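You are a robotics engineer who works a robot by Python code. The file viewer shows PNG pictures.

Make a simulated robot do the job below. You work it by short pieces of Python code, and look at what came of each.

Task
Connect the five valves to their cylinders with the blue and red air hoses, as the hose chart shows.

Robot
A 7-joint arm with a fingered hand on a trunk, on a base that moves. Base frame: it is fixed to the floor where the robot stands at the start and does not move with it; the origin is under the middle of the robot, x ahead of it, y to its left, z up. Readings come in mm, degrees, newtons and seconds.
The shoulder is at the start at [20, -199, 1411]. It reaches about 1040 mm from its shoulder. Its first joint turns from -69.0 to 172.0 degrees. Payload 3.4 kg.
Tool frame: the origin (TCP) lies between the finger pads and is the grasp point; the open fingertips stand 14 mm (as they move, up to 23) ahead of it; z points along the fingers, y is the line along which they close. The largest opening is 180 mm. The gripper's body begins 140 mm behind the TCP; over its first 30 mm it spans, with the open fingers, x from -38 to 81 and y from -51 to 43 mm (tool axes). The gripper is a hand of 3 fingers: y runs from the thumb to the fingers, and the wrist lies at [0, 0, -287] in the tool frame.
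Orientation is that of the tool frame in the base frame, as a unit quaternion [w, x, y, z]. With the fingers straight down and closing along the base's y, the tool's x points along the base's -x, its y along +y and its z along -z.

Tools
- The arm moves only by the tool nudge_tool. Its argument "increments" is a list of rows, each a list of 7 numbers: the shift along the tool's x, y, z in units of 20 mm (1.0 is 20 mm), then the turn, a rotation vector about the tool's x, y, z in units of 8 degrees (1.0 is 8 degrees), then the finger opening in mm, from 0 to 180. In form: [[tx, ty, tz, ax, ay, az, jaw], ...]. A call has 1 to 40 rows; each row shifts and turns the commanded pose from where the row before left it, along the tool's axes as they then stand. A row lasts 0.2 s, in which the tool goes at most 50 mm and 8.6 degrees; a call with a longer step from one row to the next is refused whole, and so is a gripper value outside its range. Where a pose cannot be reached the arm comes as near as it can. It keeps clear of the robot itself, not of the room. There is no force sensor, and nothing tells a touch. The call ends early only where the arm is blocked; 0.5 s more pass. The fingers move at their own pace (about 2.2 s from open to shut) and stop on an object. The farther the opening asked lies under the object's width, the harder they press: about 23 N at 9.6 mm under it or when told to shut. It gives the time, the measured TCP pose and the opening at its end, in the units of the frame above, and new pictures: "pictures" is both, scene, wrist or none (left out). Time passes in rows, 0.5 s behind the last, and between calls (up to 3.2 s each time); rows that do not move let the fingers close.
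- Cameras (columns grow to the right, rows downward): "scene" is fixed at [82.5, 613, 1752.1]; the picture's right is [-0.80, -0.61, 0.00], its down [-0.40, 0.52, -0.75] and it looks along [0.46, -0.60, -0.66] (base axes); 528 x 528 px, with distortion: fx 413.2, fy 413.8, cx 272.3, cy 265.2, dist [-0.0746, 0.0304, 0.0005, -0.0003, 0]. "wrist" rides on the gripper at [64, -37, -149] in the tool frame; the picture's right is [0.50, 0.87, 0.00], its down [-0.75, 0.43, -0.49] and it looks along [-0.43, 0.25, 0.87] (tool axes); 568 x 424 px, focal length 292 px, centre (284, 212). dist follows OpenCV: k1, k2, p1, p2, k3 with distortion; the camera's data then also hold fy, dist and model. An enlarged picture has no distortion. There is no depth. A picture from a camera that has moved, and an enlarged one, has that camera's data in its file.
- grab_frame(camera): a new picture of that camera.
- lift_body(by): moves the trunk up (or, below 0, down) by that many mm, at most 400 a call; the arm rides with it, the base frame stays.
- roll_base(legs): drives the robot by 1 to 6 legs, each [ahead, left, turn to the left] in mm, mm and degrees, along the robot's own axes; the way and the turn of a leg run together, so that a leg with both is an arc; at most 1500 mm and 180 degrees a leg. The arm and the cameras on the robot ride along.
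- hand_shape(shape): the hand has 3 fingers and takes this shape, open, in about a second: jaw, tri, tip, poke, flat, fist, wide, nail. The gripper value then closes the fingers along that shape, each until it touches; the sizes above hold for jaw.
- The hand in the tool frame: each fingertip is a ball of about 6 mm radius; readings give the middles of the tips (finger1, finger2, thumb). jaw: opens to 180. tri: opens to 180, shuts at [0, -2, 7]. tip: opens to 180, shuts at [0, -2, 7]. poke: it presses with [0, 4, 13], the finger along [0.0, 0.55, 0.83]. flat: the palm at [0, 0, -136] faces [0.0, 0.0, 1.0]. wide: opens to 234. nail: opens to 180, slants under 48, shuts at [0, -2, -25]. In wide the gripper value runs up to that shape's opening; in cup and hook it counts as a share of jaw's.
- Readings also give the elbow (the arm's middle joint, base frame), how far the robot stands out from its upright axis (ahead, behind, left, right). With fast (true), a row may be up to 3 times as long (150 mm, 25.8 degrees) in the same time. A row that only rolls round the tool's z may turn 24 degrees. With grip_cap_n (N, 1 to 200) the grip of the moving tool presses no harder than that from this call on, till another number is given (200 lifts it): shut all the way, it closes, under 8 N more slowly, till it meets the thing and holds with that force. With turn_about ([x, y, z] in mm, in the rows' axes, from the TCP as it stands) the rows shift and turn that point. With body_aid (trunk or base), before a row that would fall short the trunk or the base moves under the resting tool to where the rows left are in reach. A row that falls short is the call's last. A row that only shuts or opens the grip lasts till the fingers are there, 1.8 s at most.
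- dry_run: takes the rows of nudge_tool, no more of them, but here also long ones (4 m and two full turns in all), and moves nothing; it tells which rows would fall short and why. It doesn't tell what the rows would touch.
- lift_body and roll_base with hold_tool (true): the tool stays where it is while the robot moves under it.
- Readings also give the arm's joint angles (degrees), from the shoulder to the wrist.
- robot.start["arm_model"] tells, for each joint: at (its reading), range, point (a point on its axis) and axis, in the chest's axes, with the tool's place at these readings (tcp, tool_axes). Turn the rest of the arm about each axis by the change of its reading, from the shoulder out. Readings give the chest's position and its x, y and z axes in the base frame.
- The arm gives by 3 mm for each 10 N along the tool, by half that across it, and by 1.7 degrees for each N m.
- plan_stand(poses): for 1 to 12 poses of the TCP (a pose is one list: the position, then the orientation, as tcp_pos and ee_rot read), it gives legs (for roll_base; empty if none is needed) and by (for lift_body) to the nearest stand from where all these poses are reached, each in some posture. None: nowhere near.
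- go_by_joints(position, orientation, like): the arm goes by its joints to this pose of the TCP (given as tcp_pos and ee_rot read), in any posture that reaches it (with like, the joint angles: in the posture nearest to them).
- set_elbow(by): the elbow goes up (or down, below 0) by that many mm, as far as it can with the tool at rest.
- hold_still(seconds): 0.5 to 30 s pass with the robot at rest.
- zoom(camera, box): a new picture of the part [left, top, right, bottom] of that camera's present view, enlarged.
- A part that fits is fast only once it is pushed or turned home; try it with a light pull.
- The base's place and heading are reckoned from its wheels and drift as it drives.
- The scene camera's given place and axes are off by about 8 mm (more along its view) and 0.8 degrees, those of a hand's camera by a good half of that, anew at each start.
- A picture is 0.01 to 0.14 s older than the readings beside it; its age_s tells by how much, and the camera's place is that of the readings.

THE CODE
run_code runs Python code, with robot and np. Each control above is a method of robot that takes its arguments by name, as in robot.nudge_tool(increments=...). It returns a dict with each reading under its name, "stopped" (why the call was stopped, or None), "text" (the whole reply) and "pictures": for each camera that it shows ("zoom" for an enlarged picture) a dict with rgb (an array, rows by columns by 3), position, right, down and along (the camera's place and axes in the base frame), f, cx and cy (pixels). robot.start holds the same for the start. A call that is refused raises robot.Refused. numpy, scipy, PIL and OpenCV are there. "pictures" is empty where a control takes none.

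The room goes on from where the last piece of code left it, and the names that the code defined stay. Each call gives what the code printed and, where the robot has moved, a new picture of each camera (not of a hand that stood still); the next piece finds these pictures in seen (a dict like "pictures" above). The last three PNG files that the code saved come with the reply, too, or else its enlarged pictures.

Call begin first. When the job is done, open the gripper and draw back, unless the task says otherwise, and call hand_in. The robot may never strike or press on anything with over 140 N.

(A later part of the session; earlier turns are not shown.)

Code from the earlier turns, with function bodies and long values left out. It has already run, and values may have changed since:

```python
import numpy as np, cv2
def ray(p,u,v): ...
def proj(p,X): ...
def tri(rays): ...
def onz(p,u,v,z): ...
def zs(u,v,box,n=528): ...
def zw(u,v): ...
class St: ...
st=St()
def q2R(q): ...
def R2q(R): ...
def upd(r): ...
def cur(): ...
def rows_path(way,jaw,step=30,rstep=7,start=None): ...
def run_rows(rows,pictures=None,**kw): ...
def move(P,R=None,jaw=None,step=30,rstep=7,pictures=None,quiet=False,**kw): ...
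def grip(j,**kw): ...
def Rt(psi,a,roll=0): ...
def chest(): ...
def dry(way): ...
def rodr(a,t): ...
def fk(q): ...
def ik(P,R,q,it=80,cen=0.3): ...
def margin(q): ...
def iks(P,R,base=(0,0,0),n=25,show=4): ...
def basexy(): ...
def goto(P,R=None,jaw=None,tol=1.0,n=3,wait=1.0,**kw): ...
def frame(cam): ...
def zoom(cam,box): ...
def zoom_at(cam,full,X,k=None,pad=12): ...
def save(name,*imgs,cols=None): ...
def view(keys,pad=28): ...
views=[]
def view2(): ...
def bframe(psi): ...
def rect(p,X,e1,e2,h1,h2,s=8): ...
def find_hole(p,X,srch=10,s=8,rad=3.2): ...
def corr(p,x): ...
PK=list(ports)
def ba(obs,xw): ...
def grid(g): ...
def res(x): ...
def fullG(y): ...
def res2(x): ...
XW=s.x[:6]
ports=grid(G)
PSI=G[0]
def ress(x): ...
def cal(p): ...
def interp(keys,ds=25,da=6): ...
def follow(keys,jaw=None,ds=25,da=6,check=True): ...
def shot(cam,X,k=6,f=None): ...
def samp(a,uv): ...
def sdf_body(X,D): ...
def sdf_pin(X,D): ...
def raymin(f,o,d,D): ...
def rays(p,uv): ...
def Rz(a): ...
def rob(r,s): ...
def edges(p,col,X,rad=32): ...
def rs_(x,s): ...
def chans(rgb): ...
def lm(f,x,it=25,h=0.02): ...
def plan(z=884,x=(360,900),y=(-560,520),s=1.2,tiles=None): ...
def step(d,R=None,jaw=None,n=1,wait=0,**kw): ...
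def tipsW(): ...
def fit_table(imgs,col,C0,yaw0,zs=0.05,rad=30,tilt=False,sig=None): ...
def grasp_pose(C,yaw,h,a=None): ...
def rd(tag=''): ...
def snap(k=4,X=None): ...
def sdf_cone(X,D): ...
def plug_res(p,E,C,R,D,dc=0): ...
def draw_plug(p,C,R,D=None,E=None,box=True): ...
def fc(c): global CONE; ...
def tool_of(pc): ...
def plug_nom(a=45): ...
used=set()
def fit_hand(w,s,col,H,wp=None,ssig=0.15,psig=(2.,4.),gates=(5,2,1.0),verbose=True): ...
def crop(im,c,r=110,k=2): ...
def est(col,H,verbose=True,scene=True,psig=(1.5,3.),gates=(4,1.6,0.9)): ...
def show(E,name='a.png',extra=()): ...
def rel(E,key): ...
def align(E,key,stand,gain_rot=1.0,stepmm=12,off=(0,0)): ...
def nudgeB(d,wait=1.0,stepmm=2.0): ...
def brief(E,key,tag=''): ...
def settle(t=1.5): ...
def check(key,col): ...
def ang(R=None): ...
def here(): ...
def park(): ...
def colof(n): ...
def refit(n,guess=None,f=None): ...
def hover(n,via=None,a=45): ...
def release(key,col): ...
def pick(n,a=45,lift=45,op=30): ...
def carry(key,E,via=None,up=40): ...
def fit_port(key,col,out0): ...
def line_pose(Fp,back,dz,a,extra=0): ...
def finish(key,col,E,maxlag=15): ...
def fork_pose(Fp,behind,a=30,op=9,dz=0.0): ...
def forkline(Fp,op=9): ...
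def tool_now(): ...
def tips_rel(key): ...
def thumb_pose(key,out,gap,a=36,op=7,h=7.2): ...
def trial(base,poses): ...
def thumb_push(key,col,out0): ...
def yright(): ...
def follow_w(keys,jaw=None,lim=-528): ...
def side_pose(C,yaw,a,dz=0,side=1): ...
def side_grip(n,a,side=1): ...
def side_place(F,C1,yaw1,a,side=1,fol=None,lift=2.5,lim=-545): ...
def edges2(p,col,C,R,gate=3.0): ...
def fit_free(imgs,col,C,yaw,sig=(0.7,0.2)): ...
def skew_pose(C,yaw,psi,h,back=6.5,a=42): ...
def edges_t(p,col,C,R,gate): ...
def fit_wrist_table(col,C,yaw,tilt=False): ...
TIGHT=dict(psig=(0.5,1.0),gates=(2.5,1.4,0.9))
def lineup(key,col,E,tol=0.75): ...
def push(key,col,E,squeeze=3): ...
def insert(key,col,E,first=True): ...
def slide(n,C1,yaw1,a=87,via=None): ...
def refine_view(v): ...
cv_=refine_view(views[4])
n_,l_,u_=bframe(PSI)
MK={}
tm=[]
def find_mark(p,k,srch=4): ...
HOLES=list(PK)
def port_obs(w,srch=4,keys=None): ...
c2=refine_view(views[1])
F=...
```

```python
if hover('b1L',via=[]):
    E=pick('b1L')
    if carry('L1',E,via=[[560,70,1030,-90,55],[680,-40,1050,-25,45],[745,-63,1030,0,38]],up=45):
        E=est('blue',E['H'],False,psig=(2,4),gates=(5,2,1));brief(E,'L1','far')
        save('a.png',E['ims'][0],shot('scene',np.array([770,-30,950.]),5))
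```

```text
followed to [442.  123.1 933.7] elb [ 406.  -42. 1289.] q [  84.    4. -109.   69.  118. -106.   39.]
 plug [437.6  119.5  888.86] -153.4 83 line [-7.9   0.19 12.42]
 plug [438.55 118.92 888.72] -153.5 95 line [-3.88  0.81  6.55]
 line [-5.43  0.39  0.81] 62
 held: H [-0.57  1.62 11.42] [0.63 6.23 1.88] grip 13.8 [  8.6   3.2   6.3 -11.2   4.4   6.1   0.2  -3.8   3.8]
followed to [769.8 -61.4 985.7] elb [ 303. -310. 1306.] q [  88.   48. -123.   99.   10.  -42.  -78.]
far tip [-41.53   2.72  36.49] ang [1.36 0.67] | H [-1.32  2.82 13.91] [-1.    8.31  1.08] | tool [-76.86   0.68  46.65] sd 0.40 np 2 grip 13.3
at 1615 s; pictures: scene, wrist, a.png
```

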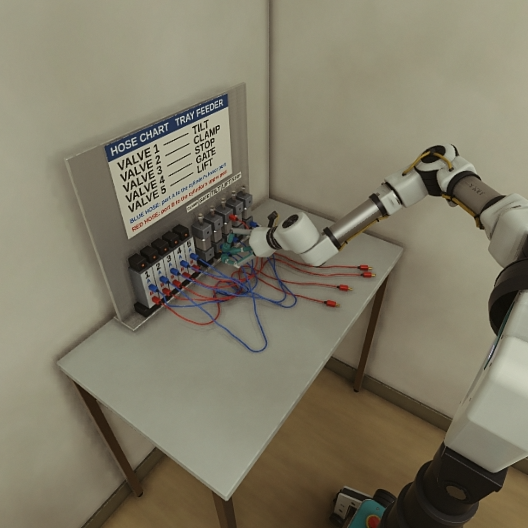

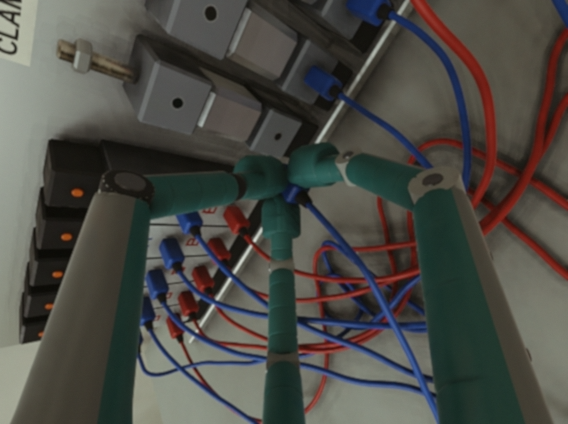

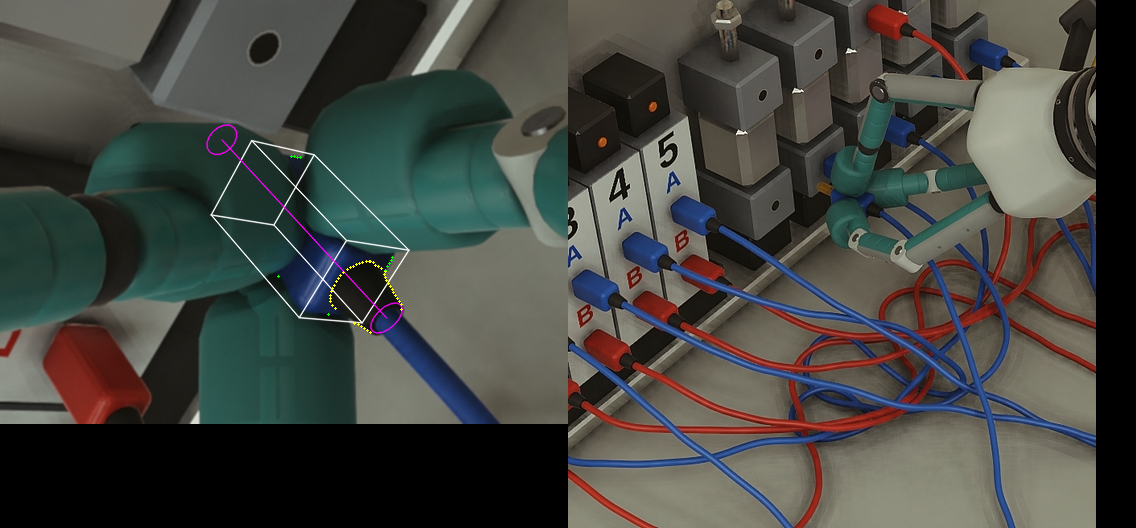

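```python
okk,E=insert('L1','blue',E);print(okk)
```

```text
far tip [-41.5    2.69  36.3 ] ang [1.3 0.5] | H [-1.33  2.89 14.02] [-2.24  8.47  1.11] | tool [-76.87   0.67  46.66] sd 0.40 np 2 grip 13.3
25mm tip [-25.02  -0.14  -1.36] ang [-0.18 -0.27] | H [-1.28  2.82 14.06] [-2.52  8.78  0.94] | tool [-60.42  -1.22   9.38] sd 0.48 np 1 grip 12.9
7mm tip [-6.56 -0.38  0.79] ang [-0.49 -0.19] | H [-1.22  2.35 14.19] [-2.96  8.85  0.68] | tool [-42.37  -1.15  11.18] sd 0.47 np 1 grip 12.9
  line [-3.36  0.19 -0.04] [-0.66 -0.18] sd 0.40 dH [ 0.08  0.34 -0.29]
  cmd/tool/tip: enter 4/4.3/3.6 g13, p 8/8.0/6.9 g14, p 12/9.1/7.4 g13, p 16/10.5/8.5 g13, p 18/15.2/13.1 g13, home 20/15.4/13.1 g12, pull 10/13.7/13.1 g12
check L1 out by 0.20 +-0.29 [-0.03  0.03  8.17 -0.01  0.08] [18, 0, 33]
True
at 1639 s; pictures: scene, wrist, a.png
```

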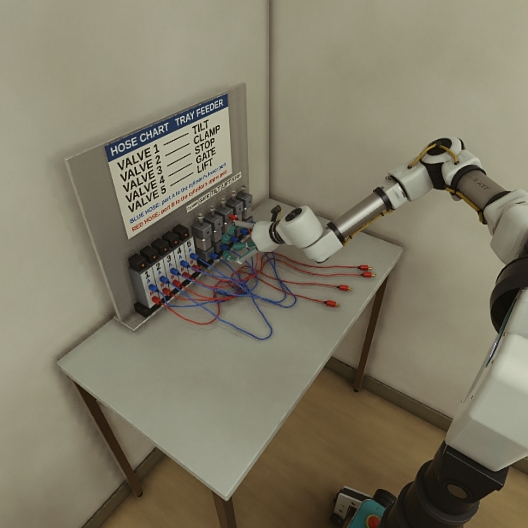

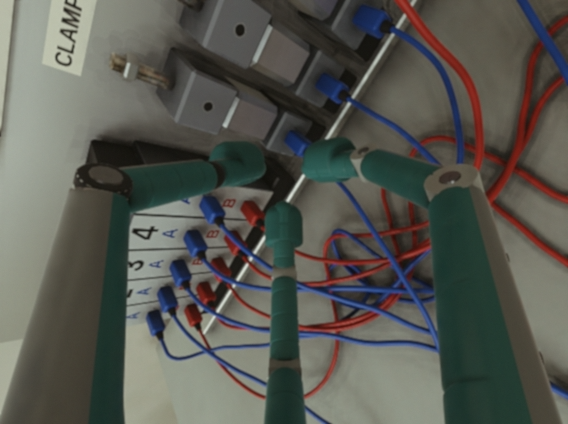

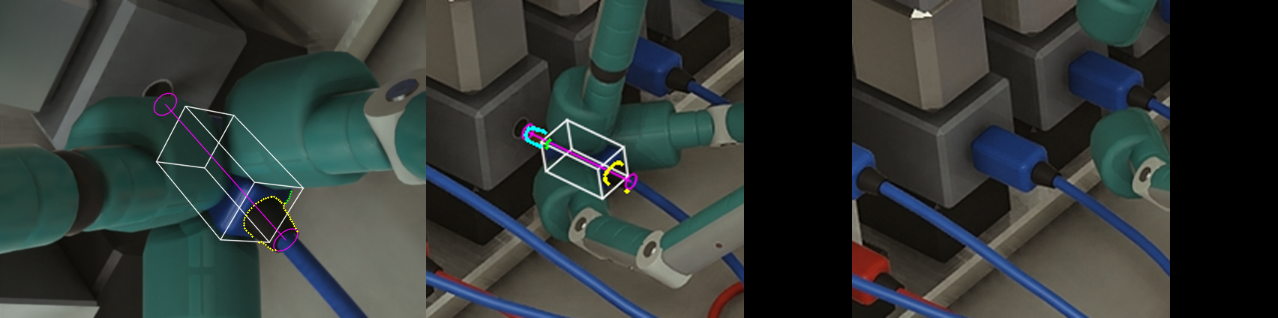

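```python
step([-30,0,60],n=3);park()
for n in ('r2L','r3L','r4L','r5L'): refit(n)
save('a.png',plan(s=1.6,y=(-450,240)))
```

```text
followed to [ 722.5   41.3 1219. ] elb [ 311. -285. 1440.] q [ 112.   43. -118.  119.   39.  -63.  -86.]
r2L [ 460.41 -152.84  888.8 ] -160.1 198 198 moved [-0.21 -0.04  0.  ]
r3L [ 464.88 -233.45  888.8 ] -154.6 193 193 moved [ 0.26 -0.57  0.  ]
r4L [ 436.28 -330.51  888.8 ] -142.8 168 288 moved [ 0.2  -0.28  0.  ]
r5L [ 460.37 -354.57  888.8 ] -146.4 167 248 moved [ 0.61 -0.44  0.  ]
at 1644 s; pictures: scene, wrist, a.png
```

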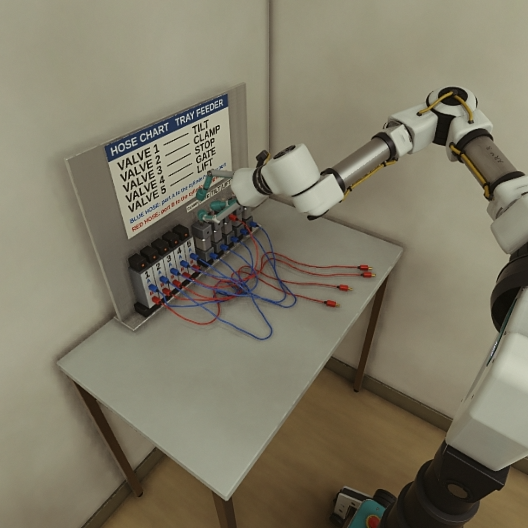

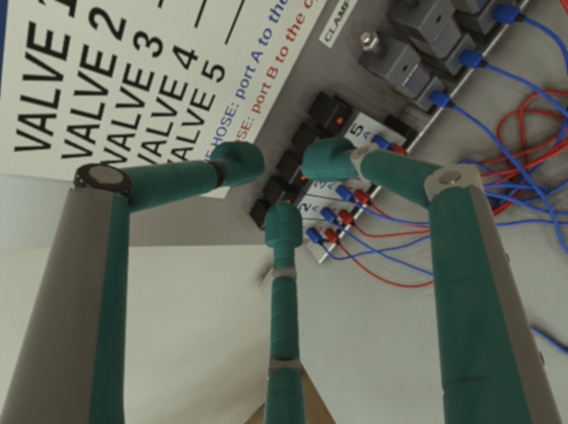

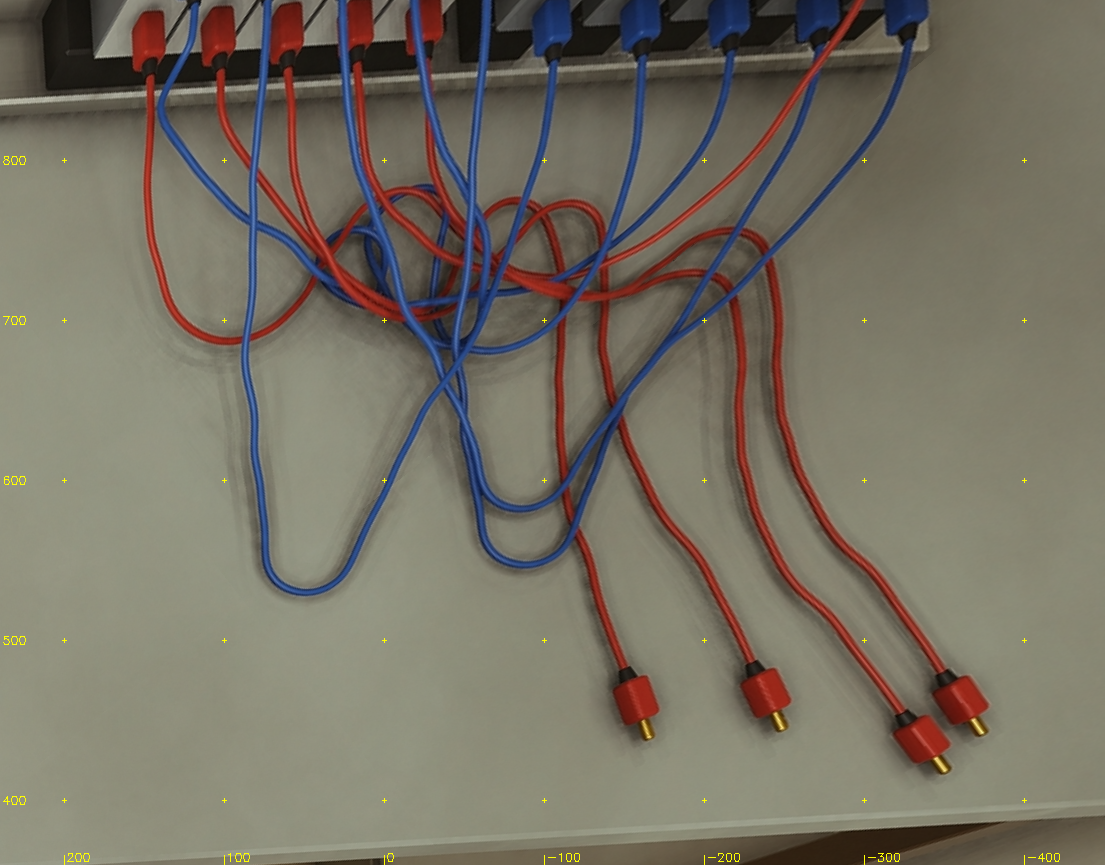

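```python
if hover('r3L'):
    E=pick('r3L')
    if carry('U5',E,via=[[530,-210,1040,-125,55],[590,-200,1055,-80,55],[690,-235,1060,-20,43]],up=25):
        E=est('red',E['H'],False,psig=(2,4),gates=(5,2,1));brief(E,'U5','far');print(yright())
        save('a.png',E['ims'][0],shot('scene',np.array([680,-180,940.]),3.3))
```

```text
followed to [ 467.9 -232.8  931.9] elb [ 348. -256. 1318.] q [  89.   37. -119.   77.  106. -105.   12.]
 plug [ 465.34 -236.05  888.77] -154.6 97 line [-5.7  -0.17 13.46]
 plug [ 465.9  -235.84  888.52] -154.6 106 line [-4.89  0.87  6.87]
 line [-7.4  -0.07  2.69] 89
 held: H [-0.42  1.29 12.48] [0.84 3.03 2.48] grip 10.3 [ 10.7   4.8   7.2 -10.9   4.6   6.9   0.1  -6.7   5.9]
followed to [ 782.  -270.2 1049.4] elb [ 219. -380. 1340.] q [  94.   64. -122.   92.   26.  -21. -103.]
far tip [-40.39   2.36  17.29] ang [0.66 5.67] | H [-1.22  2.07 14.97] [0.76 3.26 0.27] | tool [-76.88   0.83  25.24] sd 0.41 np 1 grip 10.5
-469.4
at 1677 s; pictures: scene, wrist, a.png
```

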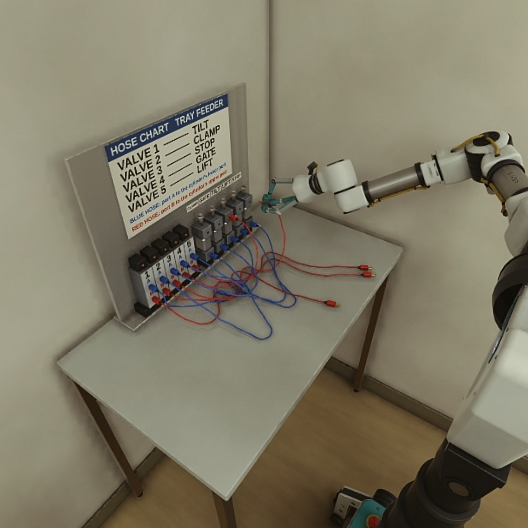

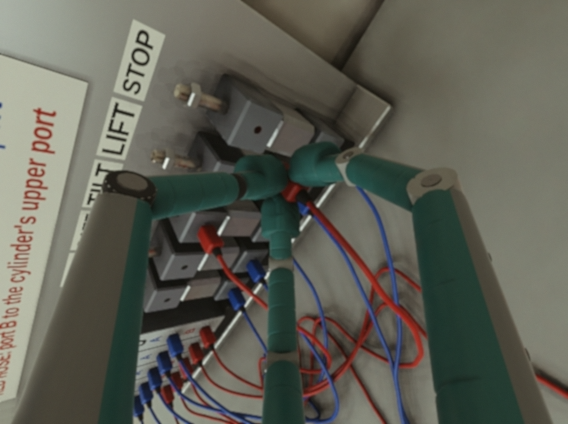

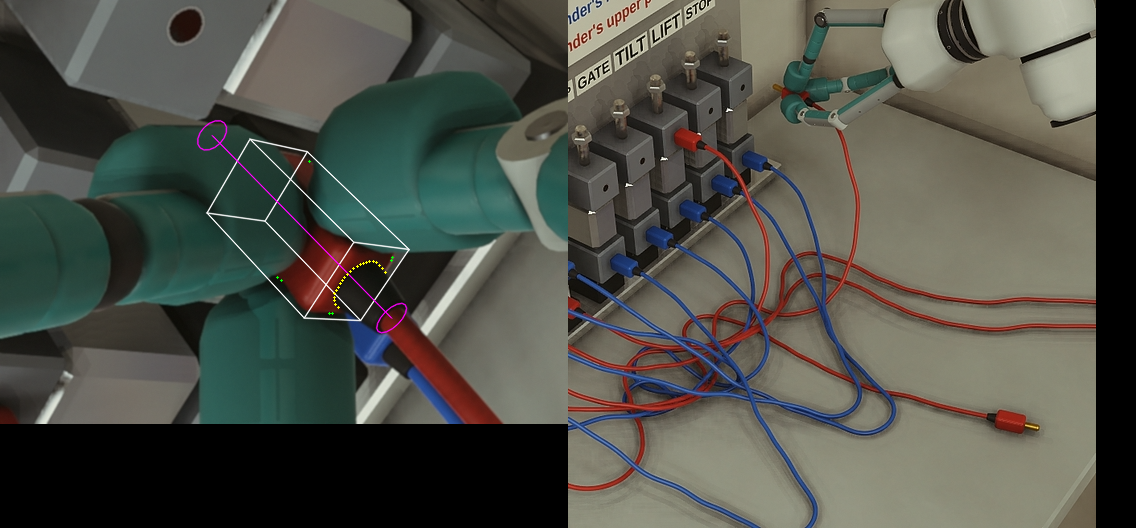

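```python
okk,E=insert('U5','red',E);print(okk,st.r['joint angles'])
```

```text
far tip [-40.42   2.31  17.2 ] ang [0.5 5.6] | H [-1.29  2.15 15.2 ] [1.13 3.33 0.09] | tool [-77.06   0.78  25.38] sd 0.42 np 1 grip 10.5
25mm tip [-24.3    0.12   0.15] ang [0.09 0.19] | H [-0.91  2.43 14.93] [1.16 3.23 0.15] | tool [-59.61  -0.81  11.8 ] sd 0.35 np 1 grip 10.9
7mm tip [-5.36  0.45  0.96] ang [ 0.46 -0.77] | H [-1.09  2.55 14.57] [1.18 4.23 0.45] | tool [-40.33  -0.85  12.88] sd 0.34 np 1 grip 10.1
  line [-3.33  0.16 -0.25] [ 0.33 -1.22] sd 0.34 dH [ 0.05  0.04 -0.12]
  NOT ENTERED [ 3.19 -0.18 -1.56] [-0.24 -0.85] ['enter 4/3.8/3.2 g10']
False [103.8, 56.6, -128.1, 86.4, 54.5, -23.9, -122.5]
at 1687 s; pictures: scene, wrist, a.png
```

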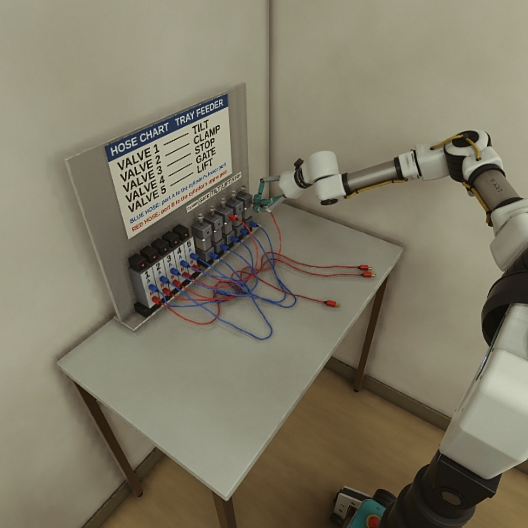

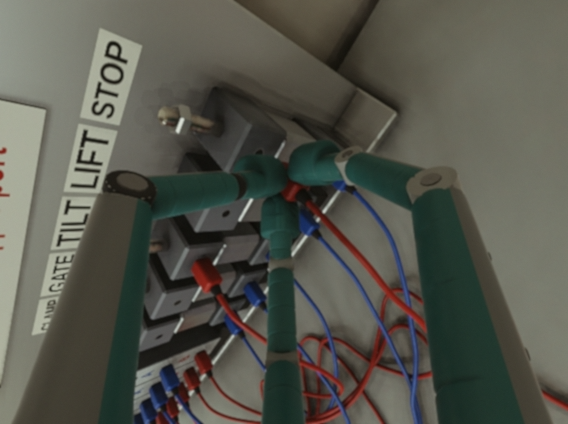

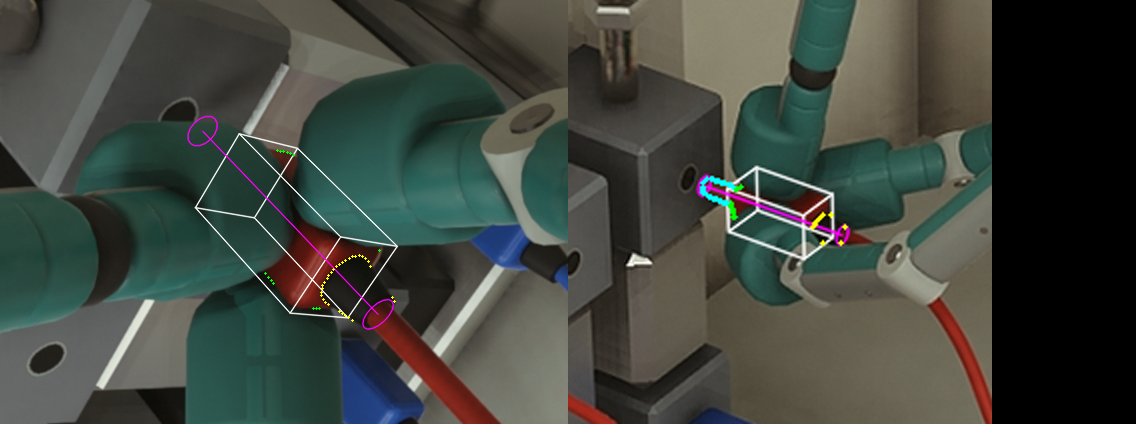

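```python
E=est('red',E['H'],False);brief(E,'U5');align(E,'U5',14);settle(1)
okk,E=insert('U5','red',E,first=False);print(okk)
```

```text
tip [-4.95 -0.75 -1.28] ang [ 0.47 -1.4 ] | H [-0.62  1.76 14.07] [1.58 4.87 0.45] | tool [-40.06  -1.56  10.  ] sd 0.36 np 1 grip 9.9
25mm tip [-14.3   -0.26  -0.76] ang [0.16 0.45] | H [-1.    2.36 15.32] [1.56 4.04 0.72] | tool [-50.17  -1.26  10.78] sd 0.38 np 1 grip 10.1
7mm tip [-6.87  1.12 -0.14] ang [ 0.33 -0.82] | H [-0.85  2.55 15.08] [1.52 4.92 0.7 ] | tool [-42.35   0.21  12.04] sd 0.35 np 2 grip 9.5
  line [-2.52  0.49  0.72] [-0.11 -0.06] sd 0.30 dH [ 0.14 -0.1  -0.61]
  line [-3.15 -0.66  0.54] [-0.57 -0.57] sd 0.31 dH [ 0.09 -0.37 -0.13]
  line [-2.62  0.4  -0.16] [-0.34 -1.37] sd 0.35 dH [ 0.05 -0.02  0.07]
  NOT ENTERED [ 3.84 -0.83 -0.37] [-0.31 -1.45] ['enter 4/2.7/2.5 g11', 'p 8/4.9/3.8 g9']
False
at 1703 s; pictures: scene, wrist, a.png
```

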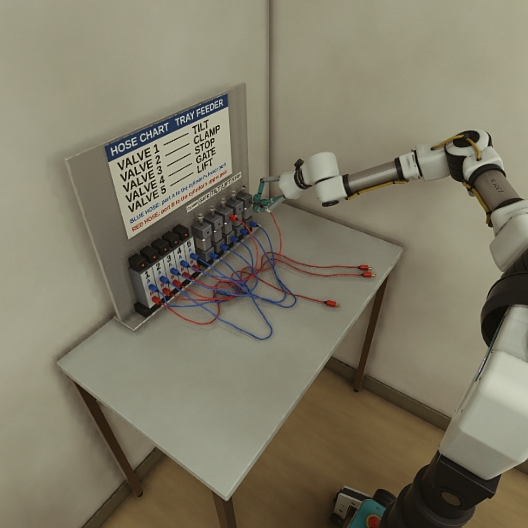

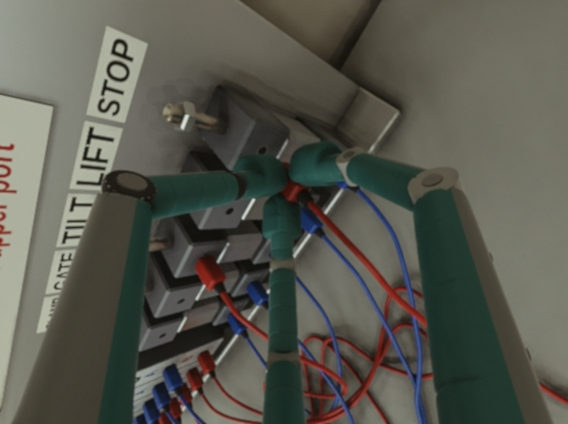

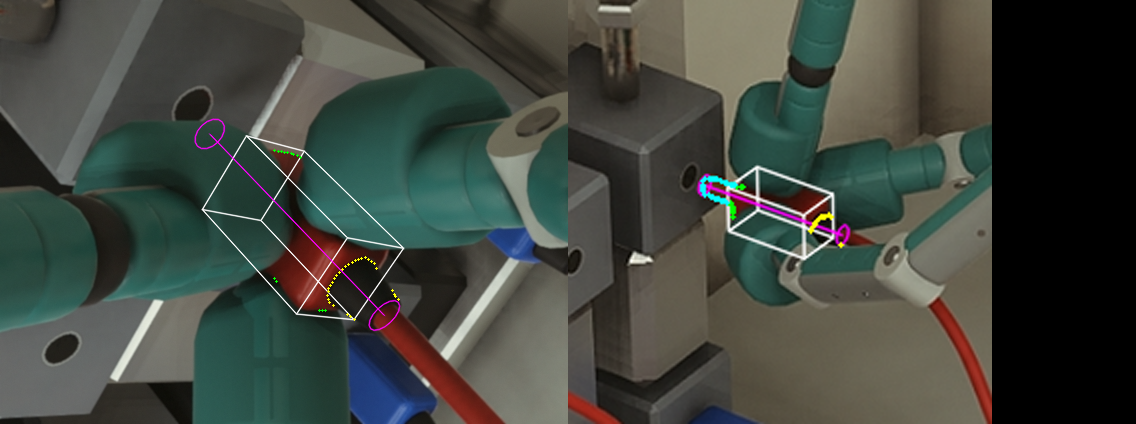

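```python
E=est('red',E['H'],False);brief(E,'U5');Ha=E['H']
align(E,'U5',4,stepmm=2);settle(1)
E=est('red',Ha,False,**TIGHT);d,a=brief(E,'U5')
for i in range(8):
    dx=min(2.0,5.5-d[0]+1.0)
    if np.hypot(d[1],d[2])>0.7 and d[0]>-1.5: dx=0.5
    nudgeB([dx,-0.8*d[1],-0.8*d[2]],wait=0.8);E=est('red',E['H'],False,psig=(0.6,1.0));d,a=brief(E,'U5','dx %.1f'%dx)
    if d[0]>5.5: break
show(E)
```

```text
tip [-6.22  1.25  0.16] ang [ 0.17 -0.91] | H [-0.59  2.81 14.64] [1.11 4.99 0.63] | tool [-41.19   0.68  12.28] sd 0.36 np 2 grip 10.5
 tip [-3.67 -0.76  0.99] ang [-1.16 -0.22] | H [-0.61  2.13 14.58] [ 1.04  4.99 -0.11] | tool [-39.18  -0.64  12.13] sd 0.32 np 1 grip 10.8
dx 2.0 tip [-2.95 -0.2  -0.76] ang [-1.01 -0.17] | H [-0.69  2.49 14.85] [1.05 4.96 0.04] | tool [-38.44  -0.23  10.81] sd 0.34 np 1 grip 10.8
dx 2.0 tip [ 0.07  0.29 -0.43] ang [-1.77 -0.67] | H [-0.57  2.37 14.49] [ 1.05  5.32 -0.81] | tool [-35.19   0.72  11.06] sd 0.36 np 1 grip 9.7
dx 2.0 tip [ 0.68 -0.61 -0.09] ang [-1.93 -1.07] | H [-0.5   2.37 14.54] [ 1.08  5.79 -0.86] | tool [-34.62  -0.03  11.6 ] sd 0.35 np 1 grip 10.3
dx 2.0 tip [ 2.69 -0.13  0.4 ] ang [-2.02 -1.42] | H [-0.63  2.66 14.32] [ 1.06  6.15 -1.03] | tool [-32.25   0.34  12.32] sd 0.52 np 1 grip 9.8
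dx 2.0 tip [ 3.61 -0.98  0.  ] ang [-2.1  -1.58] | H [-0.55  2.94 14.11] [ 1.05  6.32 -1.03] | tool [-30.99  -0.4   12.07] sd 0.64 np 1 grip 10.4
dx 0.5 tip [ 3.63 -0.29 -1.3 ] ang [-1.95 -1.69] | H [-0.62  3.44 14.16] [ 1.11  6.42 -0.94] | tool [-30.68   0.16  11.24] sd 0.43 np 1 grip 10.3
dx 0.5 tip [ 3.59 -0.62 -0.09] ang [-1.95 -1.38] | H [-0.61  3.77 13.98] [ 1.13  6.03 -0.97] | tool [-30.36  -0.19  12.46] sd 0.45 np 1 grip 10.1
dx 2.0 tip [ 5.97  0.57 -0.71] ang [-2.41 -1.89] | H [-0.67  3.78 13.93] [ 1.16  6.6  -1.31] | tool [-27.94   1.16  12.03] sd 0.63 np 1 grip 10.4
at 1718 s; pictures: scene, wrist, a.png
```

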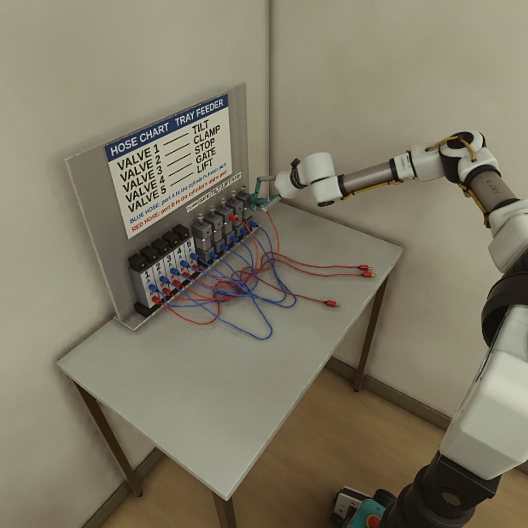

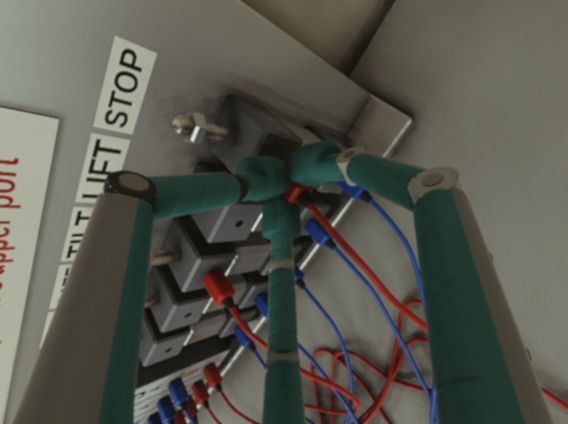

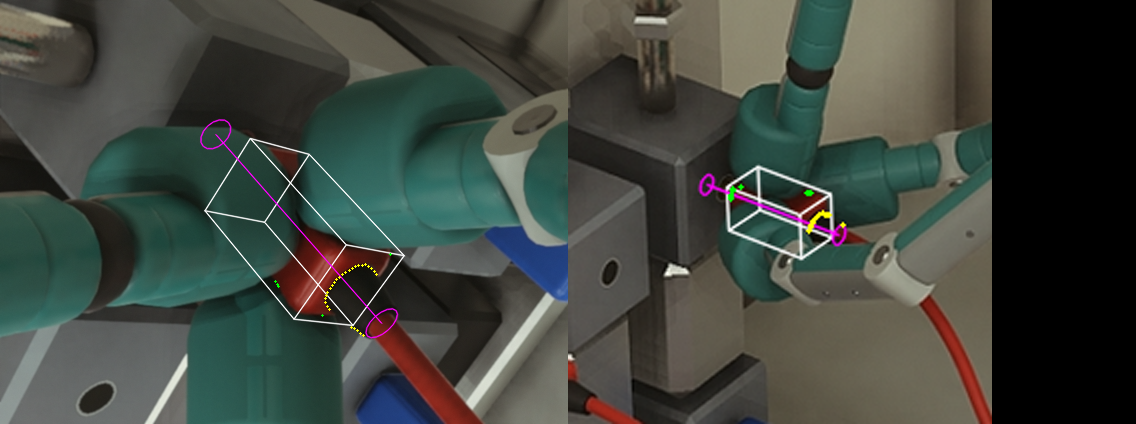

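```python
def finish2(key,col,E,lag0=1.5,squeeze=3):
    d,a=rel(E,key);t=d[0];cmd=d[0]+lag0;tool0=(Rz(PSI).T@(E['P']-ports[key]))[0]-d[0];log=[];used.add(key)
    def go(dx,tag):
        nonlocal E,cmd
        nudgeB([dx,0,0],wait=0.5,stepmm=1.5);cmd+=dx;E=est(col,E['H'],False,psig=(1.5,1.0));d,a=rel(E,key);t=(Rz(PSI).T@(E['P']-ports[key]))[0]-tool0
        log.append('%s %.0f/%.1f/%.1f g%.0f'%(tag,cmd,t,d[0],st.r['grip_width']));return d,a,t
    d,a,t=go(2,'p');firm=st.r['grip_width']>9
    if firm: grip(squeeze)
    while d[0]<12.3 and cmd-t<(7.0 if firm else 3.0) and t-d[0]<(3.0 if firm else 2.0) and (st.r['grip_width']>8.5 or not firm):
        d,a,t=go(3 if cmd<15 else 2.5,'p')
    if d[0]<12.3:
        print('  at detent',d,a,', '.join(log));nudgeB([-max(0,cmd-t-0.5),0,0],wait=0.5)
        if d[0]<6.5 or st.r['grip_width']<2: show(E);return False,E
        d,a=rel(E,key);grip(24);nudgeB([-14,0,2],stepmm=4);nudgeB([-14,0,12],stepmm=6)
        if not thumb_push(key,col,13-d[0]): return False,E
    else:
        d,a,t=go(1.5,'home');d,a,t=go(min(cmd,max(13.0,t-2.3))-3.0-cmd,'pull');print('  cmd/tool/tip:',', '.join(log));nudgeB([3.0,0,0],wait=0.5)
    c_=release(key,col);save('a.png',c_);return True,E
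okk,E=finish2('U5','red',E);print(okk)
```

```text
cmd/tool/tip: p 9/6.8/6.2 g11, p 12/8.4/6.7 g10, p 15/10.8/8.3 g10, p 18/13.2/10.7 g9, p 20/14.8/12.4 g8, home 22/15.1/12.5 g8, pull 10/12.6/12.2 g8
check U5 out by -0.22 +-0.22 [ 0.29 -0.36 -4.44 -1.35 -0.88] [74, 0, 30]
True
at 1735 s; pictures: scene, wrist, a.png
```

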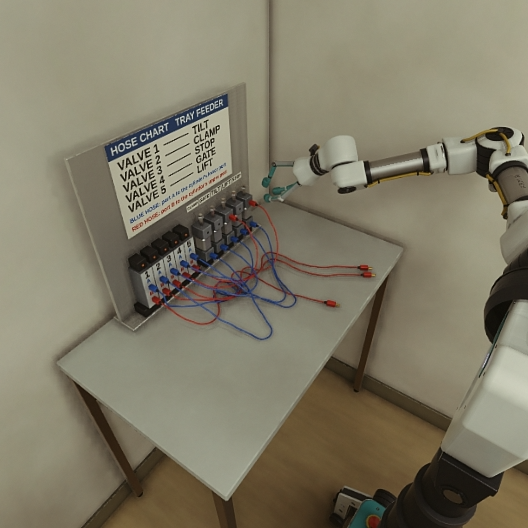

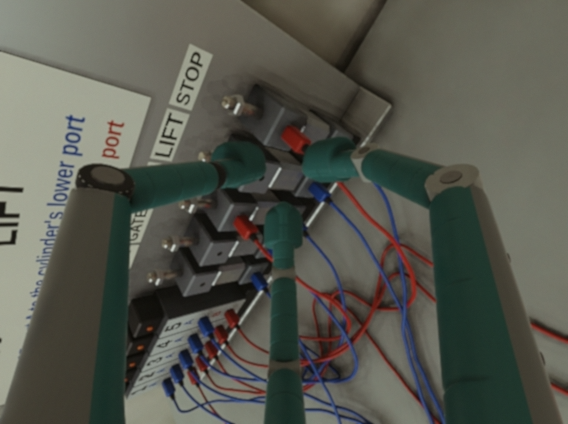

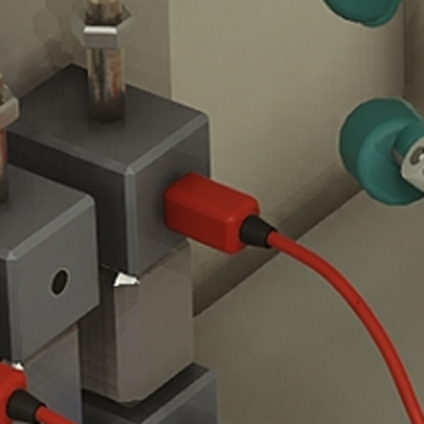

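```python
step([-30,0,30],n=3);park()
for n in ('r2L','r4L','r5L'): refit(n)
if hover('r5L'):
    E=pick('r5L',op=24);print(yright())
    if carry('U4',E,via=[[560,-300,1040,-100,55],[680,-240,1080,-25,45]],up=25):
        E=est('red',E['H'],False,psig=(2,4),gates=(5,2,1));brief(E,'U4','far');print(yright())
        save('a.png',E['ims'][0],shot('scene',np.array([720,-190,960.]),4))
```

```text
followed to [ 718.1   40.5 1217.3] elb [ 306. -286. 1423.] q [ 112.   44. -115.  120.   41.  -64.  -89.]
r2L [ 460.39 -152.84  888.8 ] -160.1 199 199 moved [-0.02  0.    0.  ]
r4L [ 436.31 -330.54  888.8 ] -142.9 169 290 moved [ 0.03 -0.02  0.  ]
r5L [ 460.39 -354.56  888.8 ] -146.6 168 245 moved [ 0.02  0.02 -0.  ]
followed to [ 464.8 -349.5  932.3] elb [ 308. -300. 1312.] q [  88.   46. -119.   76.   94. -104.   -4.]
 plug [ 460.83 -356.1   888.84] -146.2 73 line [-5.59  0.4  13.89]
 plug [ 461.1  -356.85  888.81] -146.3 79 line [-3.51  1.3   6.53]
 line [-4.4  -0.65  0.01] 87
 held: H [-0.22  2.13 12.03] [1.   6.68 1.11] grip 10.3 [ 11.1   4.6   7.9 -11.    4.4   6.2   0.   -6.4   5.3]
-396.4
followed to [ 781.5 -216.5 1049.6] elb [ 232. -370. 1337.] q [  96.   62. -123.   97.   22.  -28.  -96.]
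far tip [-37.45   4.54  15.23] ang [0.37 0.79] | H [-1.    3.06 14.27] [0.63 8.69 0.27] | tool [-73.04   3.38  25.66] sd 0.55 np 2 grip 10.2
-462.4
at 1772 s; pictures: scene, wrist, a.png
```

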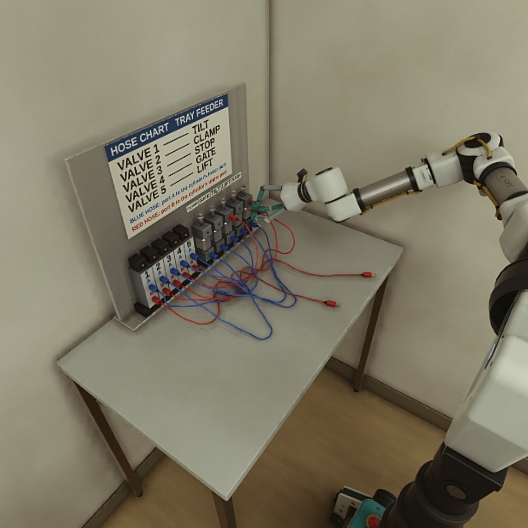

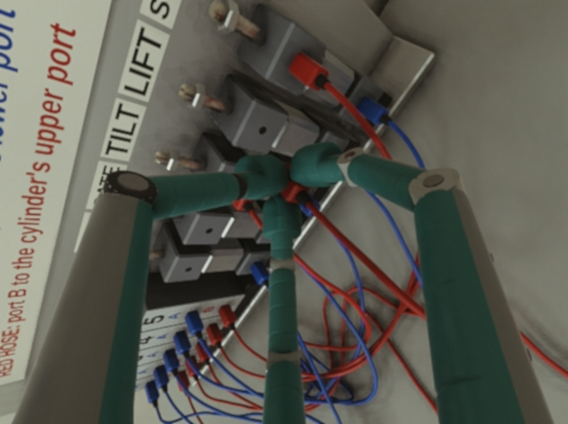

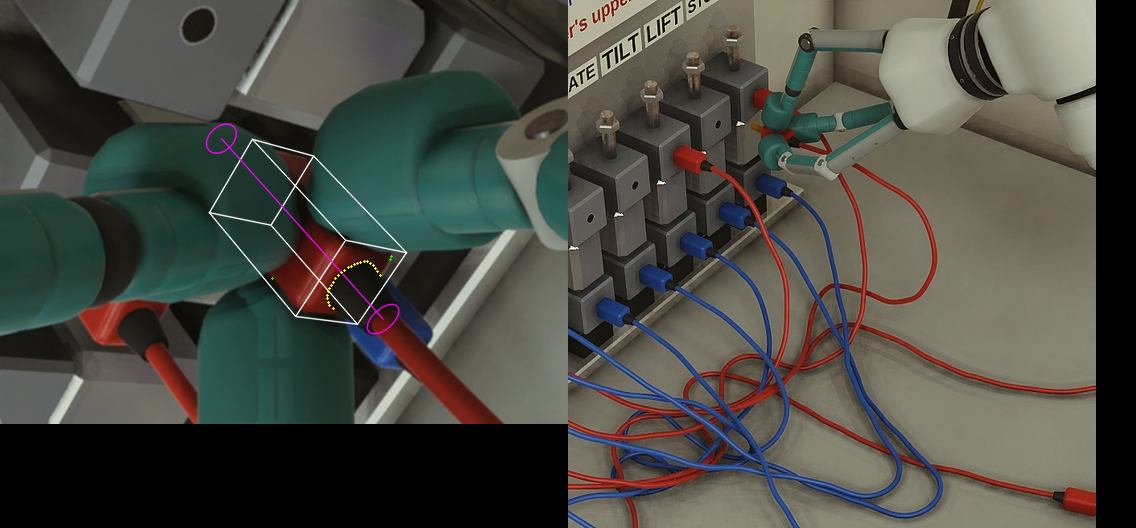

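```python
okk,E=insert('U4','red',E)
print(okk)
```

```text
far tip [-37.5    4.71  15.41] ang [0.65 0.94] | H [-1.07  3.01 14.21] [0.79 8.53 0.54] | tool [-73.06   3.35  25.7 ] sd 0.51 np 2 grip 10.2
25mm tip [-24.75  -0.61   0.86] ang [ 0.51 -0.82] | H [-1.06  3.1  14.75] [0.67 9.09 0.99] | tool [-60.47  -1.8   12.54] sd 0.36 np 1 grip 10.1
7mm tip [-8.44 -2.5  -1.39] ang [-0.34 -1.07] | H [-1.05  3.6  14.37] [ 0.41 10.07  0.65] | tool [-43.71  -3.23  10.46] sd 0.58 np 0 grip 10.5
  line [-5.18  0.52  0.51] [ 0.21 -0.95] sd 0.57 dH [-0.16 -0.25 -0.58]
  cmd/tool/tip: enter 4/2.8/2.0 g11, p 8/7.3/5.5 g11, p 12/8.8/6.1 g11, p 16/10.5/7.5 g11, p 18/12.2/8.9 g11, p 20/15.5/12.7 g10, home 22/17.4/13.9 g10, pull 12/13.8/12.0 g8
check U4 out by 0.22 +-0.22 [-0.02  0.03 -3.82 -0.21  0.18] [38, 0, 35]
True
at 1798 s; pictures: scene, wrist, a.png
```

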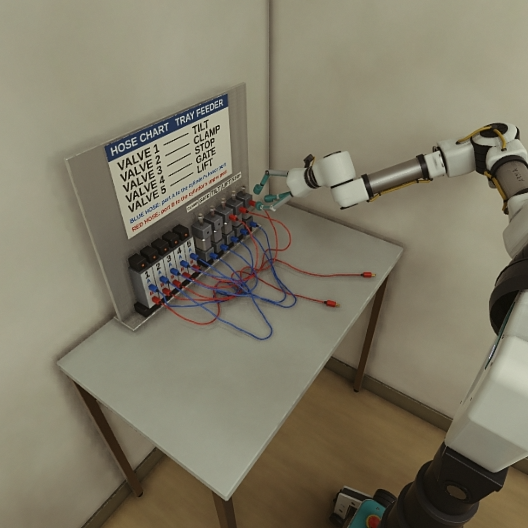

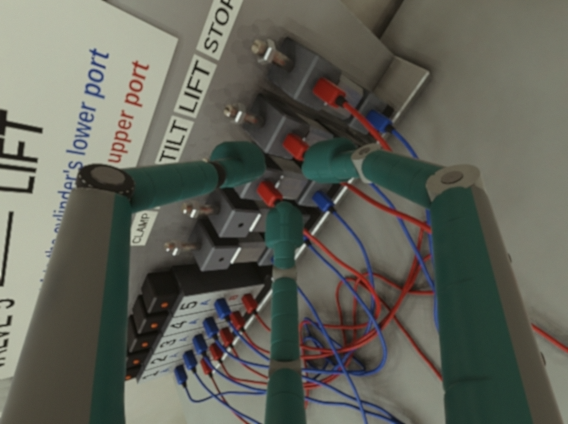

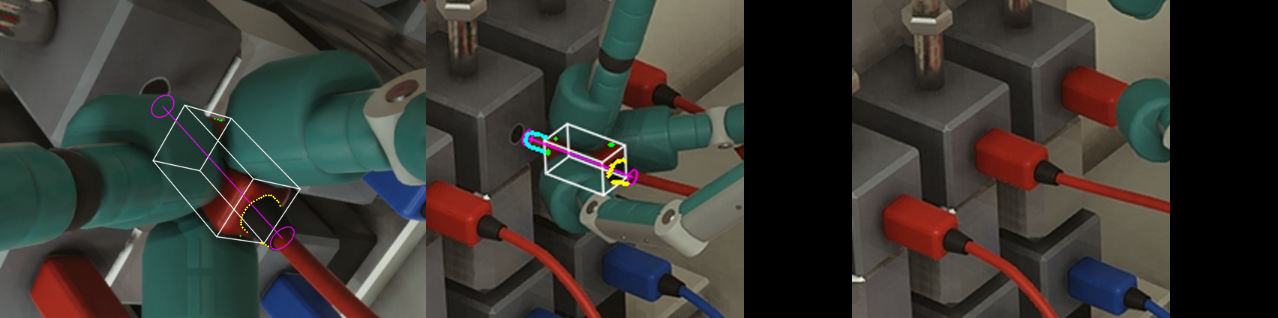

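```python
step([-30,0,50],n=3); park()
n='r4L'
print(refit(n))
h=hover(n); print(h)
```

```text
followed to [ 721.6   40.5 1219.5] elb [ 311. -287. 1426.] q [ 111.   43. -115.  120.   40.  -64.  -88.]
r4L [ 436.27 -330.46  888.8 ] -142.2 165 181 moved [-0.05  0.07 -0.  ]
{'C': array([ 436.27, -330.46,  888.8 ]), 'yaw': np.float64(-142.23147895741369), 'R': array([[-0.79,  0.61, -0.  ],
       [-0.61, -0.79, -0.  ],
       [-0.  , -0.  ,  1.  ]]), 'tilt': array([ 0., -0.]), 'inl': 165, 'n': 181, 'E': [{'body': array([[240.97, 248.45],
       [239.45, 249.45],
       [238.5 , 250.99],
       [238.15, 252.19],
       [238.05, 253.41],
       [238.15, 254.49],
       [238.37, 255.5 ],
       [238.59, 256.5 ],
       [238.69, 257.51],
       [238.8 , 258.54],
       [239.03, 259.59],
       [239.22, 260.59],
       [239.45, 261.79],
       [239.43, 262.65],
       [239.42, 263.54],
       [239.38, 264.5 ],
       [239.34, 265.45],
       [239.3 , 266.33],
       [239.23, 267.15],
       [238.86, 268.29],
       [238.74, 269.36],
       [238.69, 270.45],
       [238.55, 271.49],
       [238.43, 272.5 ],
       [238.35, 273.5 ],
       [238.39, 274.51],
       [238.59, 275.56],
       [238.99, 276.62],
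       [239.53, 277.49],
       [240.68, 278.32],
       [241.83, 278.85],
       [242.61, 279.06],
       [243.54, 279.17],
       [244.55, 279.19],
       [245.58, 279.21],
       [246.89, 279.32],
       [247.72, 279.32],
       [248.57, 279.32],
       [249.51, 279.32],
       [250.5 , 279.33],
       [251.5 , 279.35],
       [252.5 , 279.35],
       [253.5 , 279.37],
       [254.5 , 279.4 ],
       [255.5 , 279.42],
       [256.5 , 279.43],
       [257.5 , 279.43],
       [258.5 , 279.43],
       [259.5 , 279.43],
       [260.5 , 279.42],
       [261.5 , 279.42],
       [262.5 , 279.44],
       [263.5 , 279.43],
       [264.5 , 279.45],
       [265.5 , 279.46],
       [266.5 , 279.46],
       [267.5 , 279.47],
       [268.5 , 279.48],
       [269.5 , 279.49],
       [270.5 , 279.49],
       [271.5 , 279.5 ],
       [272.5 , 279.52],
       [273.5 , 279.55],
       [274.5 , 279.56],
       [275.5 , 279.56],
       [276.5 , 279.55],
       [277.5 , 279.55],
       [278.5 , 279.54],
       [279.49, 279.5 ],
       [280.44, 279.45],
       [281.28, 279.36],
       [282.03, 279.25],
       [283.13, 278.83],
       [283.83, 278.51],
       [284.78, 277.78],
       [285.51, 276.83],
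       [285.85, 276.14],
       [286.31, 275.  ],
       [286.49, 274.16],
       [286.71, 273.23],
       [287.22, 272.07],
       [287.32, 271.28],
       [287.38, 270.44],
       [287.42, 269.49],
       [287.88, 258.71],
       [287.32, 257.56],
       [287.04, 256.65],
       [286.79, 255.77],
       [286.41, 254.53],
       [286.15, 253.63],
       [285.92, 252.82],
       [285.47, 251.53],
       [284.76, 250.2 ],
       [283.71, 249.08],
       [282.72, 248.55],
       [281.58, 248.25],
       [280.51, 248.14],
       [279.5 , 248.11],
       [278.5 , 248.11],
       [277.5 , 248.12],
       [276.5 , 248.12],
       [275.5 , 248.13],
       [274.5 , 248.12],
       [273.5 , 248.09],
       [272.5 , 248.08],
       [271.5 , 248.08],
       [270.5 , 248.09],
       [269.5 , 248.09],
       [268.5 , 248.09],
       [267.5 , 248.09],
       [266.5 , 248.07],
       [265.5 , 248.05],
       [264.5 , 248.03],
       [263.5 , 248.01],
       [262.5 , 248.01],
       [261.5 , 248.01],
       [260.5 , 248.02],
       [259.5 , 248.02],
       [258.5 , 248.01],
       [257.5 , 248.  ],
       [256.5 , 247.99],
       [255.5 , 247.99],
       [254.5 , 247.99],
       [253.5 , 247.99],
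       [252.5 , 247.99],
       [251.5 , 247.99],
       [250.5 , 247.99],
       [249.5 , 247.99],
       [248.5 , 247.99],
       [247.5 , 247.99],
       [246.5 , 247.99],
       [245.5 , 247.98],
       [244.49, 247.99],
       [243.41, 248.04],
       [242.19, 248.16]]), 'pin': array([[292.01, 268.61],
       [292.72, 268.63],
       [293.56, 268.64],
       [294.51, 268.65],
       [295.5 , 268.67],
       [296.5 , 268.71],
       [297.5 , 268.72],
       [298.5 , 268.71],
       [299.5 , 268.7 ],
       [300.5 , 268.68],
       [301.5 , 268.68],
       [302.5 , 268.68],
       [303.5 , 268.71],
       [304.5 , 268.74],
       [305.49, 268.73],
       [306.46, 268.73],
       [307.34, 268.67],
       [308.1 , 268.46],
       [309.22, 268.01],
       [309.83, 267.62],
       [310.53, 266.96],
       [311.01, 266.38],
       [311.32, 265.49],
       [311.52, 264.5 ],
       [311.53, 263.49],
       [311.39, 262.55],
       [310.89, 261.11],
       [309.79, 259.92],
       [308.75, 259.41],
       [307.59, 259.16],
       [306.51, 259.08],
       [305.5 , 259.07],
       [304.5 , 259.08],
       [303.5 , 259.08],
       [302.5 , 259.06],
       [301.5 , 259.04],
       [300.5 , 259.03],
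       [299.5 , 259.02],
       [298.5 , 259.04],
       [297.5 , 259.05],
       [296.5 , 259.06],
       [295.5 , 259.06],
       [294.5 , 259.05],
       [293.47, 259.04],
       [292.33, 259.04],
       [290.93, 259.12]])}], 'dc': array([], shape=(0, 3), dtype=float64), 'z': {'position': array([  90.94,  616.55, 1751.13]), 'right': array([-0.79, -0.61,  0.01]), 'down': array([-0.4 ,  0.51, -0.76]), 'along': array([ 0.46, -0.6 , -0.65]), 'f': 2443.4, 'cx': -301.5, 'cy': 206.6, 'age_s': 0.061, 'rgb': array([[[128, 123, 104],
        [126, 121, 103],
        [128, 123, 105],
        ...,
        [143, 141, 117],
        [144, 141, 116],
        [145, 142, 116]],

       [[126, 123, 104],
        [127, 123, 105],
        [127, 124, 105],
        ...,
        [145, 141, 118],
        [146, 142, 118],
        [145, 142, 117]],

       [[126, 124, 104],
        [127, 124, 106],
        [127, 124, 106],
        ...,
        [145, 141, 117],
        [146, 142, 119],
        [146, 142, 118]],

       ...,

       [[136, 137, 117],
        [136, 136, 117],
        [136, 136, 118],
        ...,
        [133, 125, 104],
        [132, 124, 103],
        [132, 124, 103]],

       [[137, 137, 117],
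        [137, 137, 118],
        [138, 138, 119],
        ...,
        [133, 126, 104],
        [132, 125, 104],
        [132, 125, 103]],

       [[137, 135, 117],
        [136, 135, 117],
        [138, 138, 120],
        ...,
        [131, 125, 102],
        [132, 125, 103],
        [132, 126, 103]]], shape=(528, 528, 3), dtype=uint8), 'cam': 'scene'}}
followed to [ 438.4 -330.8  935.9] elb [ 299. -314. 1327.] q [  91.   49. -121.   88.   92. -104.    2.]
True
at 1810 s; pictures: scene, wrist, 4087_zoom.png
```

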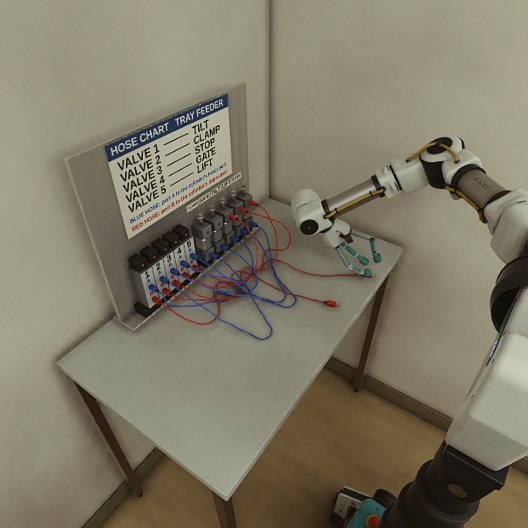

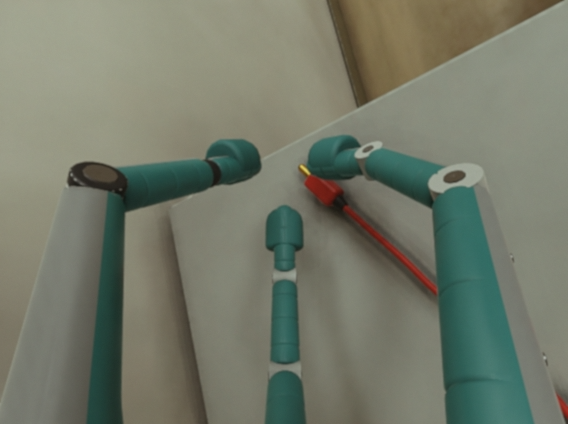

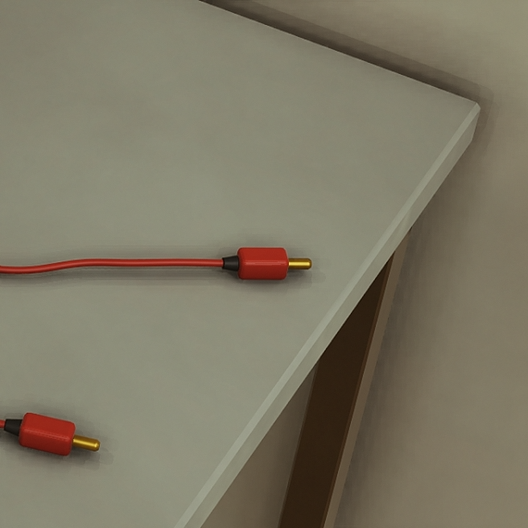

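```python
E=pick(n)
print({k:np.round(v,1) if not isinstance(v,dict) else v for k,v in ports.items() if k in('U1','U2','U4')})
```

```text
plug [ 436.04 -332.76  888.96] -142.3 95 line [-6.78 -0.6  14.57]
 plug [ 435.55 -333.07  888.81] -142.2 104 line [-4.17  0.02  4.79]
 line [-6.1  -0.61  1.94] 83
 held: H [-0.44  2.79 11.15] [0.63 5.99 0.76] grip 13.2 [ 10.9   4.2   5.2 -11.6   4.8   6.2  -0.1  -3.7   4.1]
{'U1': array([ 846.3,  -58.3, 1023.4]), 'U2': array([ 849.4, -110.2, 1023.4]), 'U4': array([ 855.5, -214.1, 1023.4])}
at 1827 s; pictures: scene, wrist, 4108_zoom.png, 4120_zoom.png, 4122_zoom.png
```

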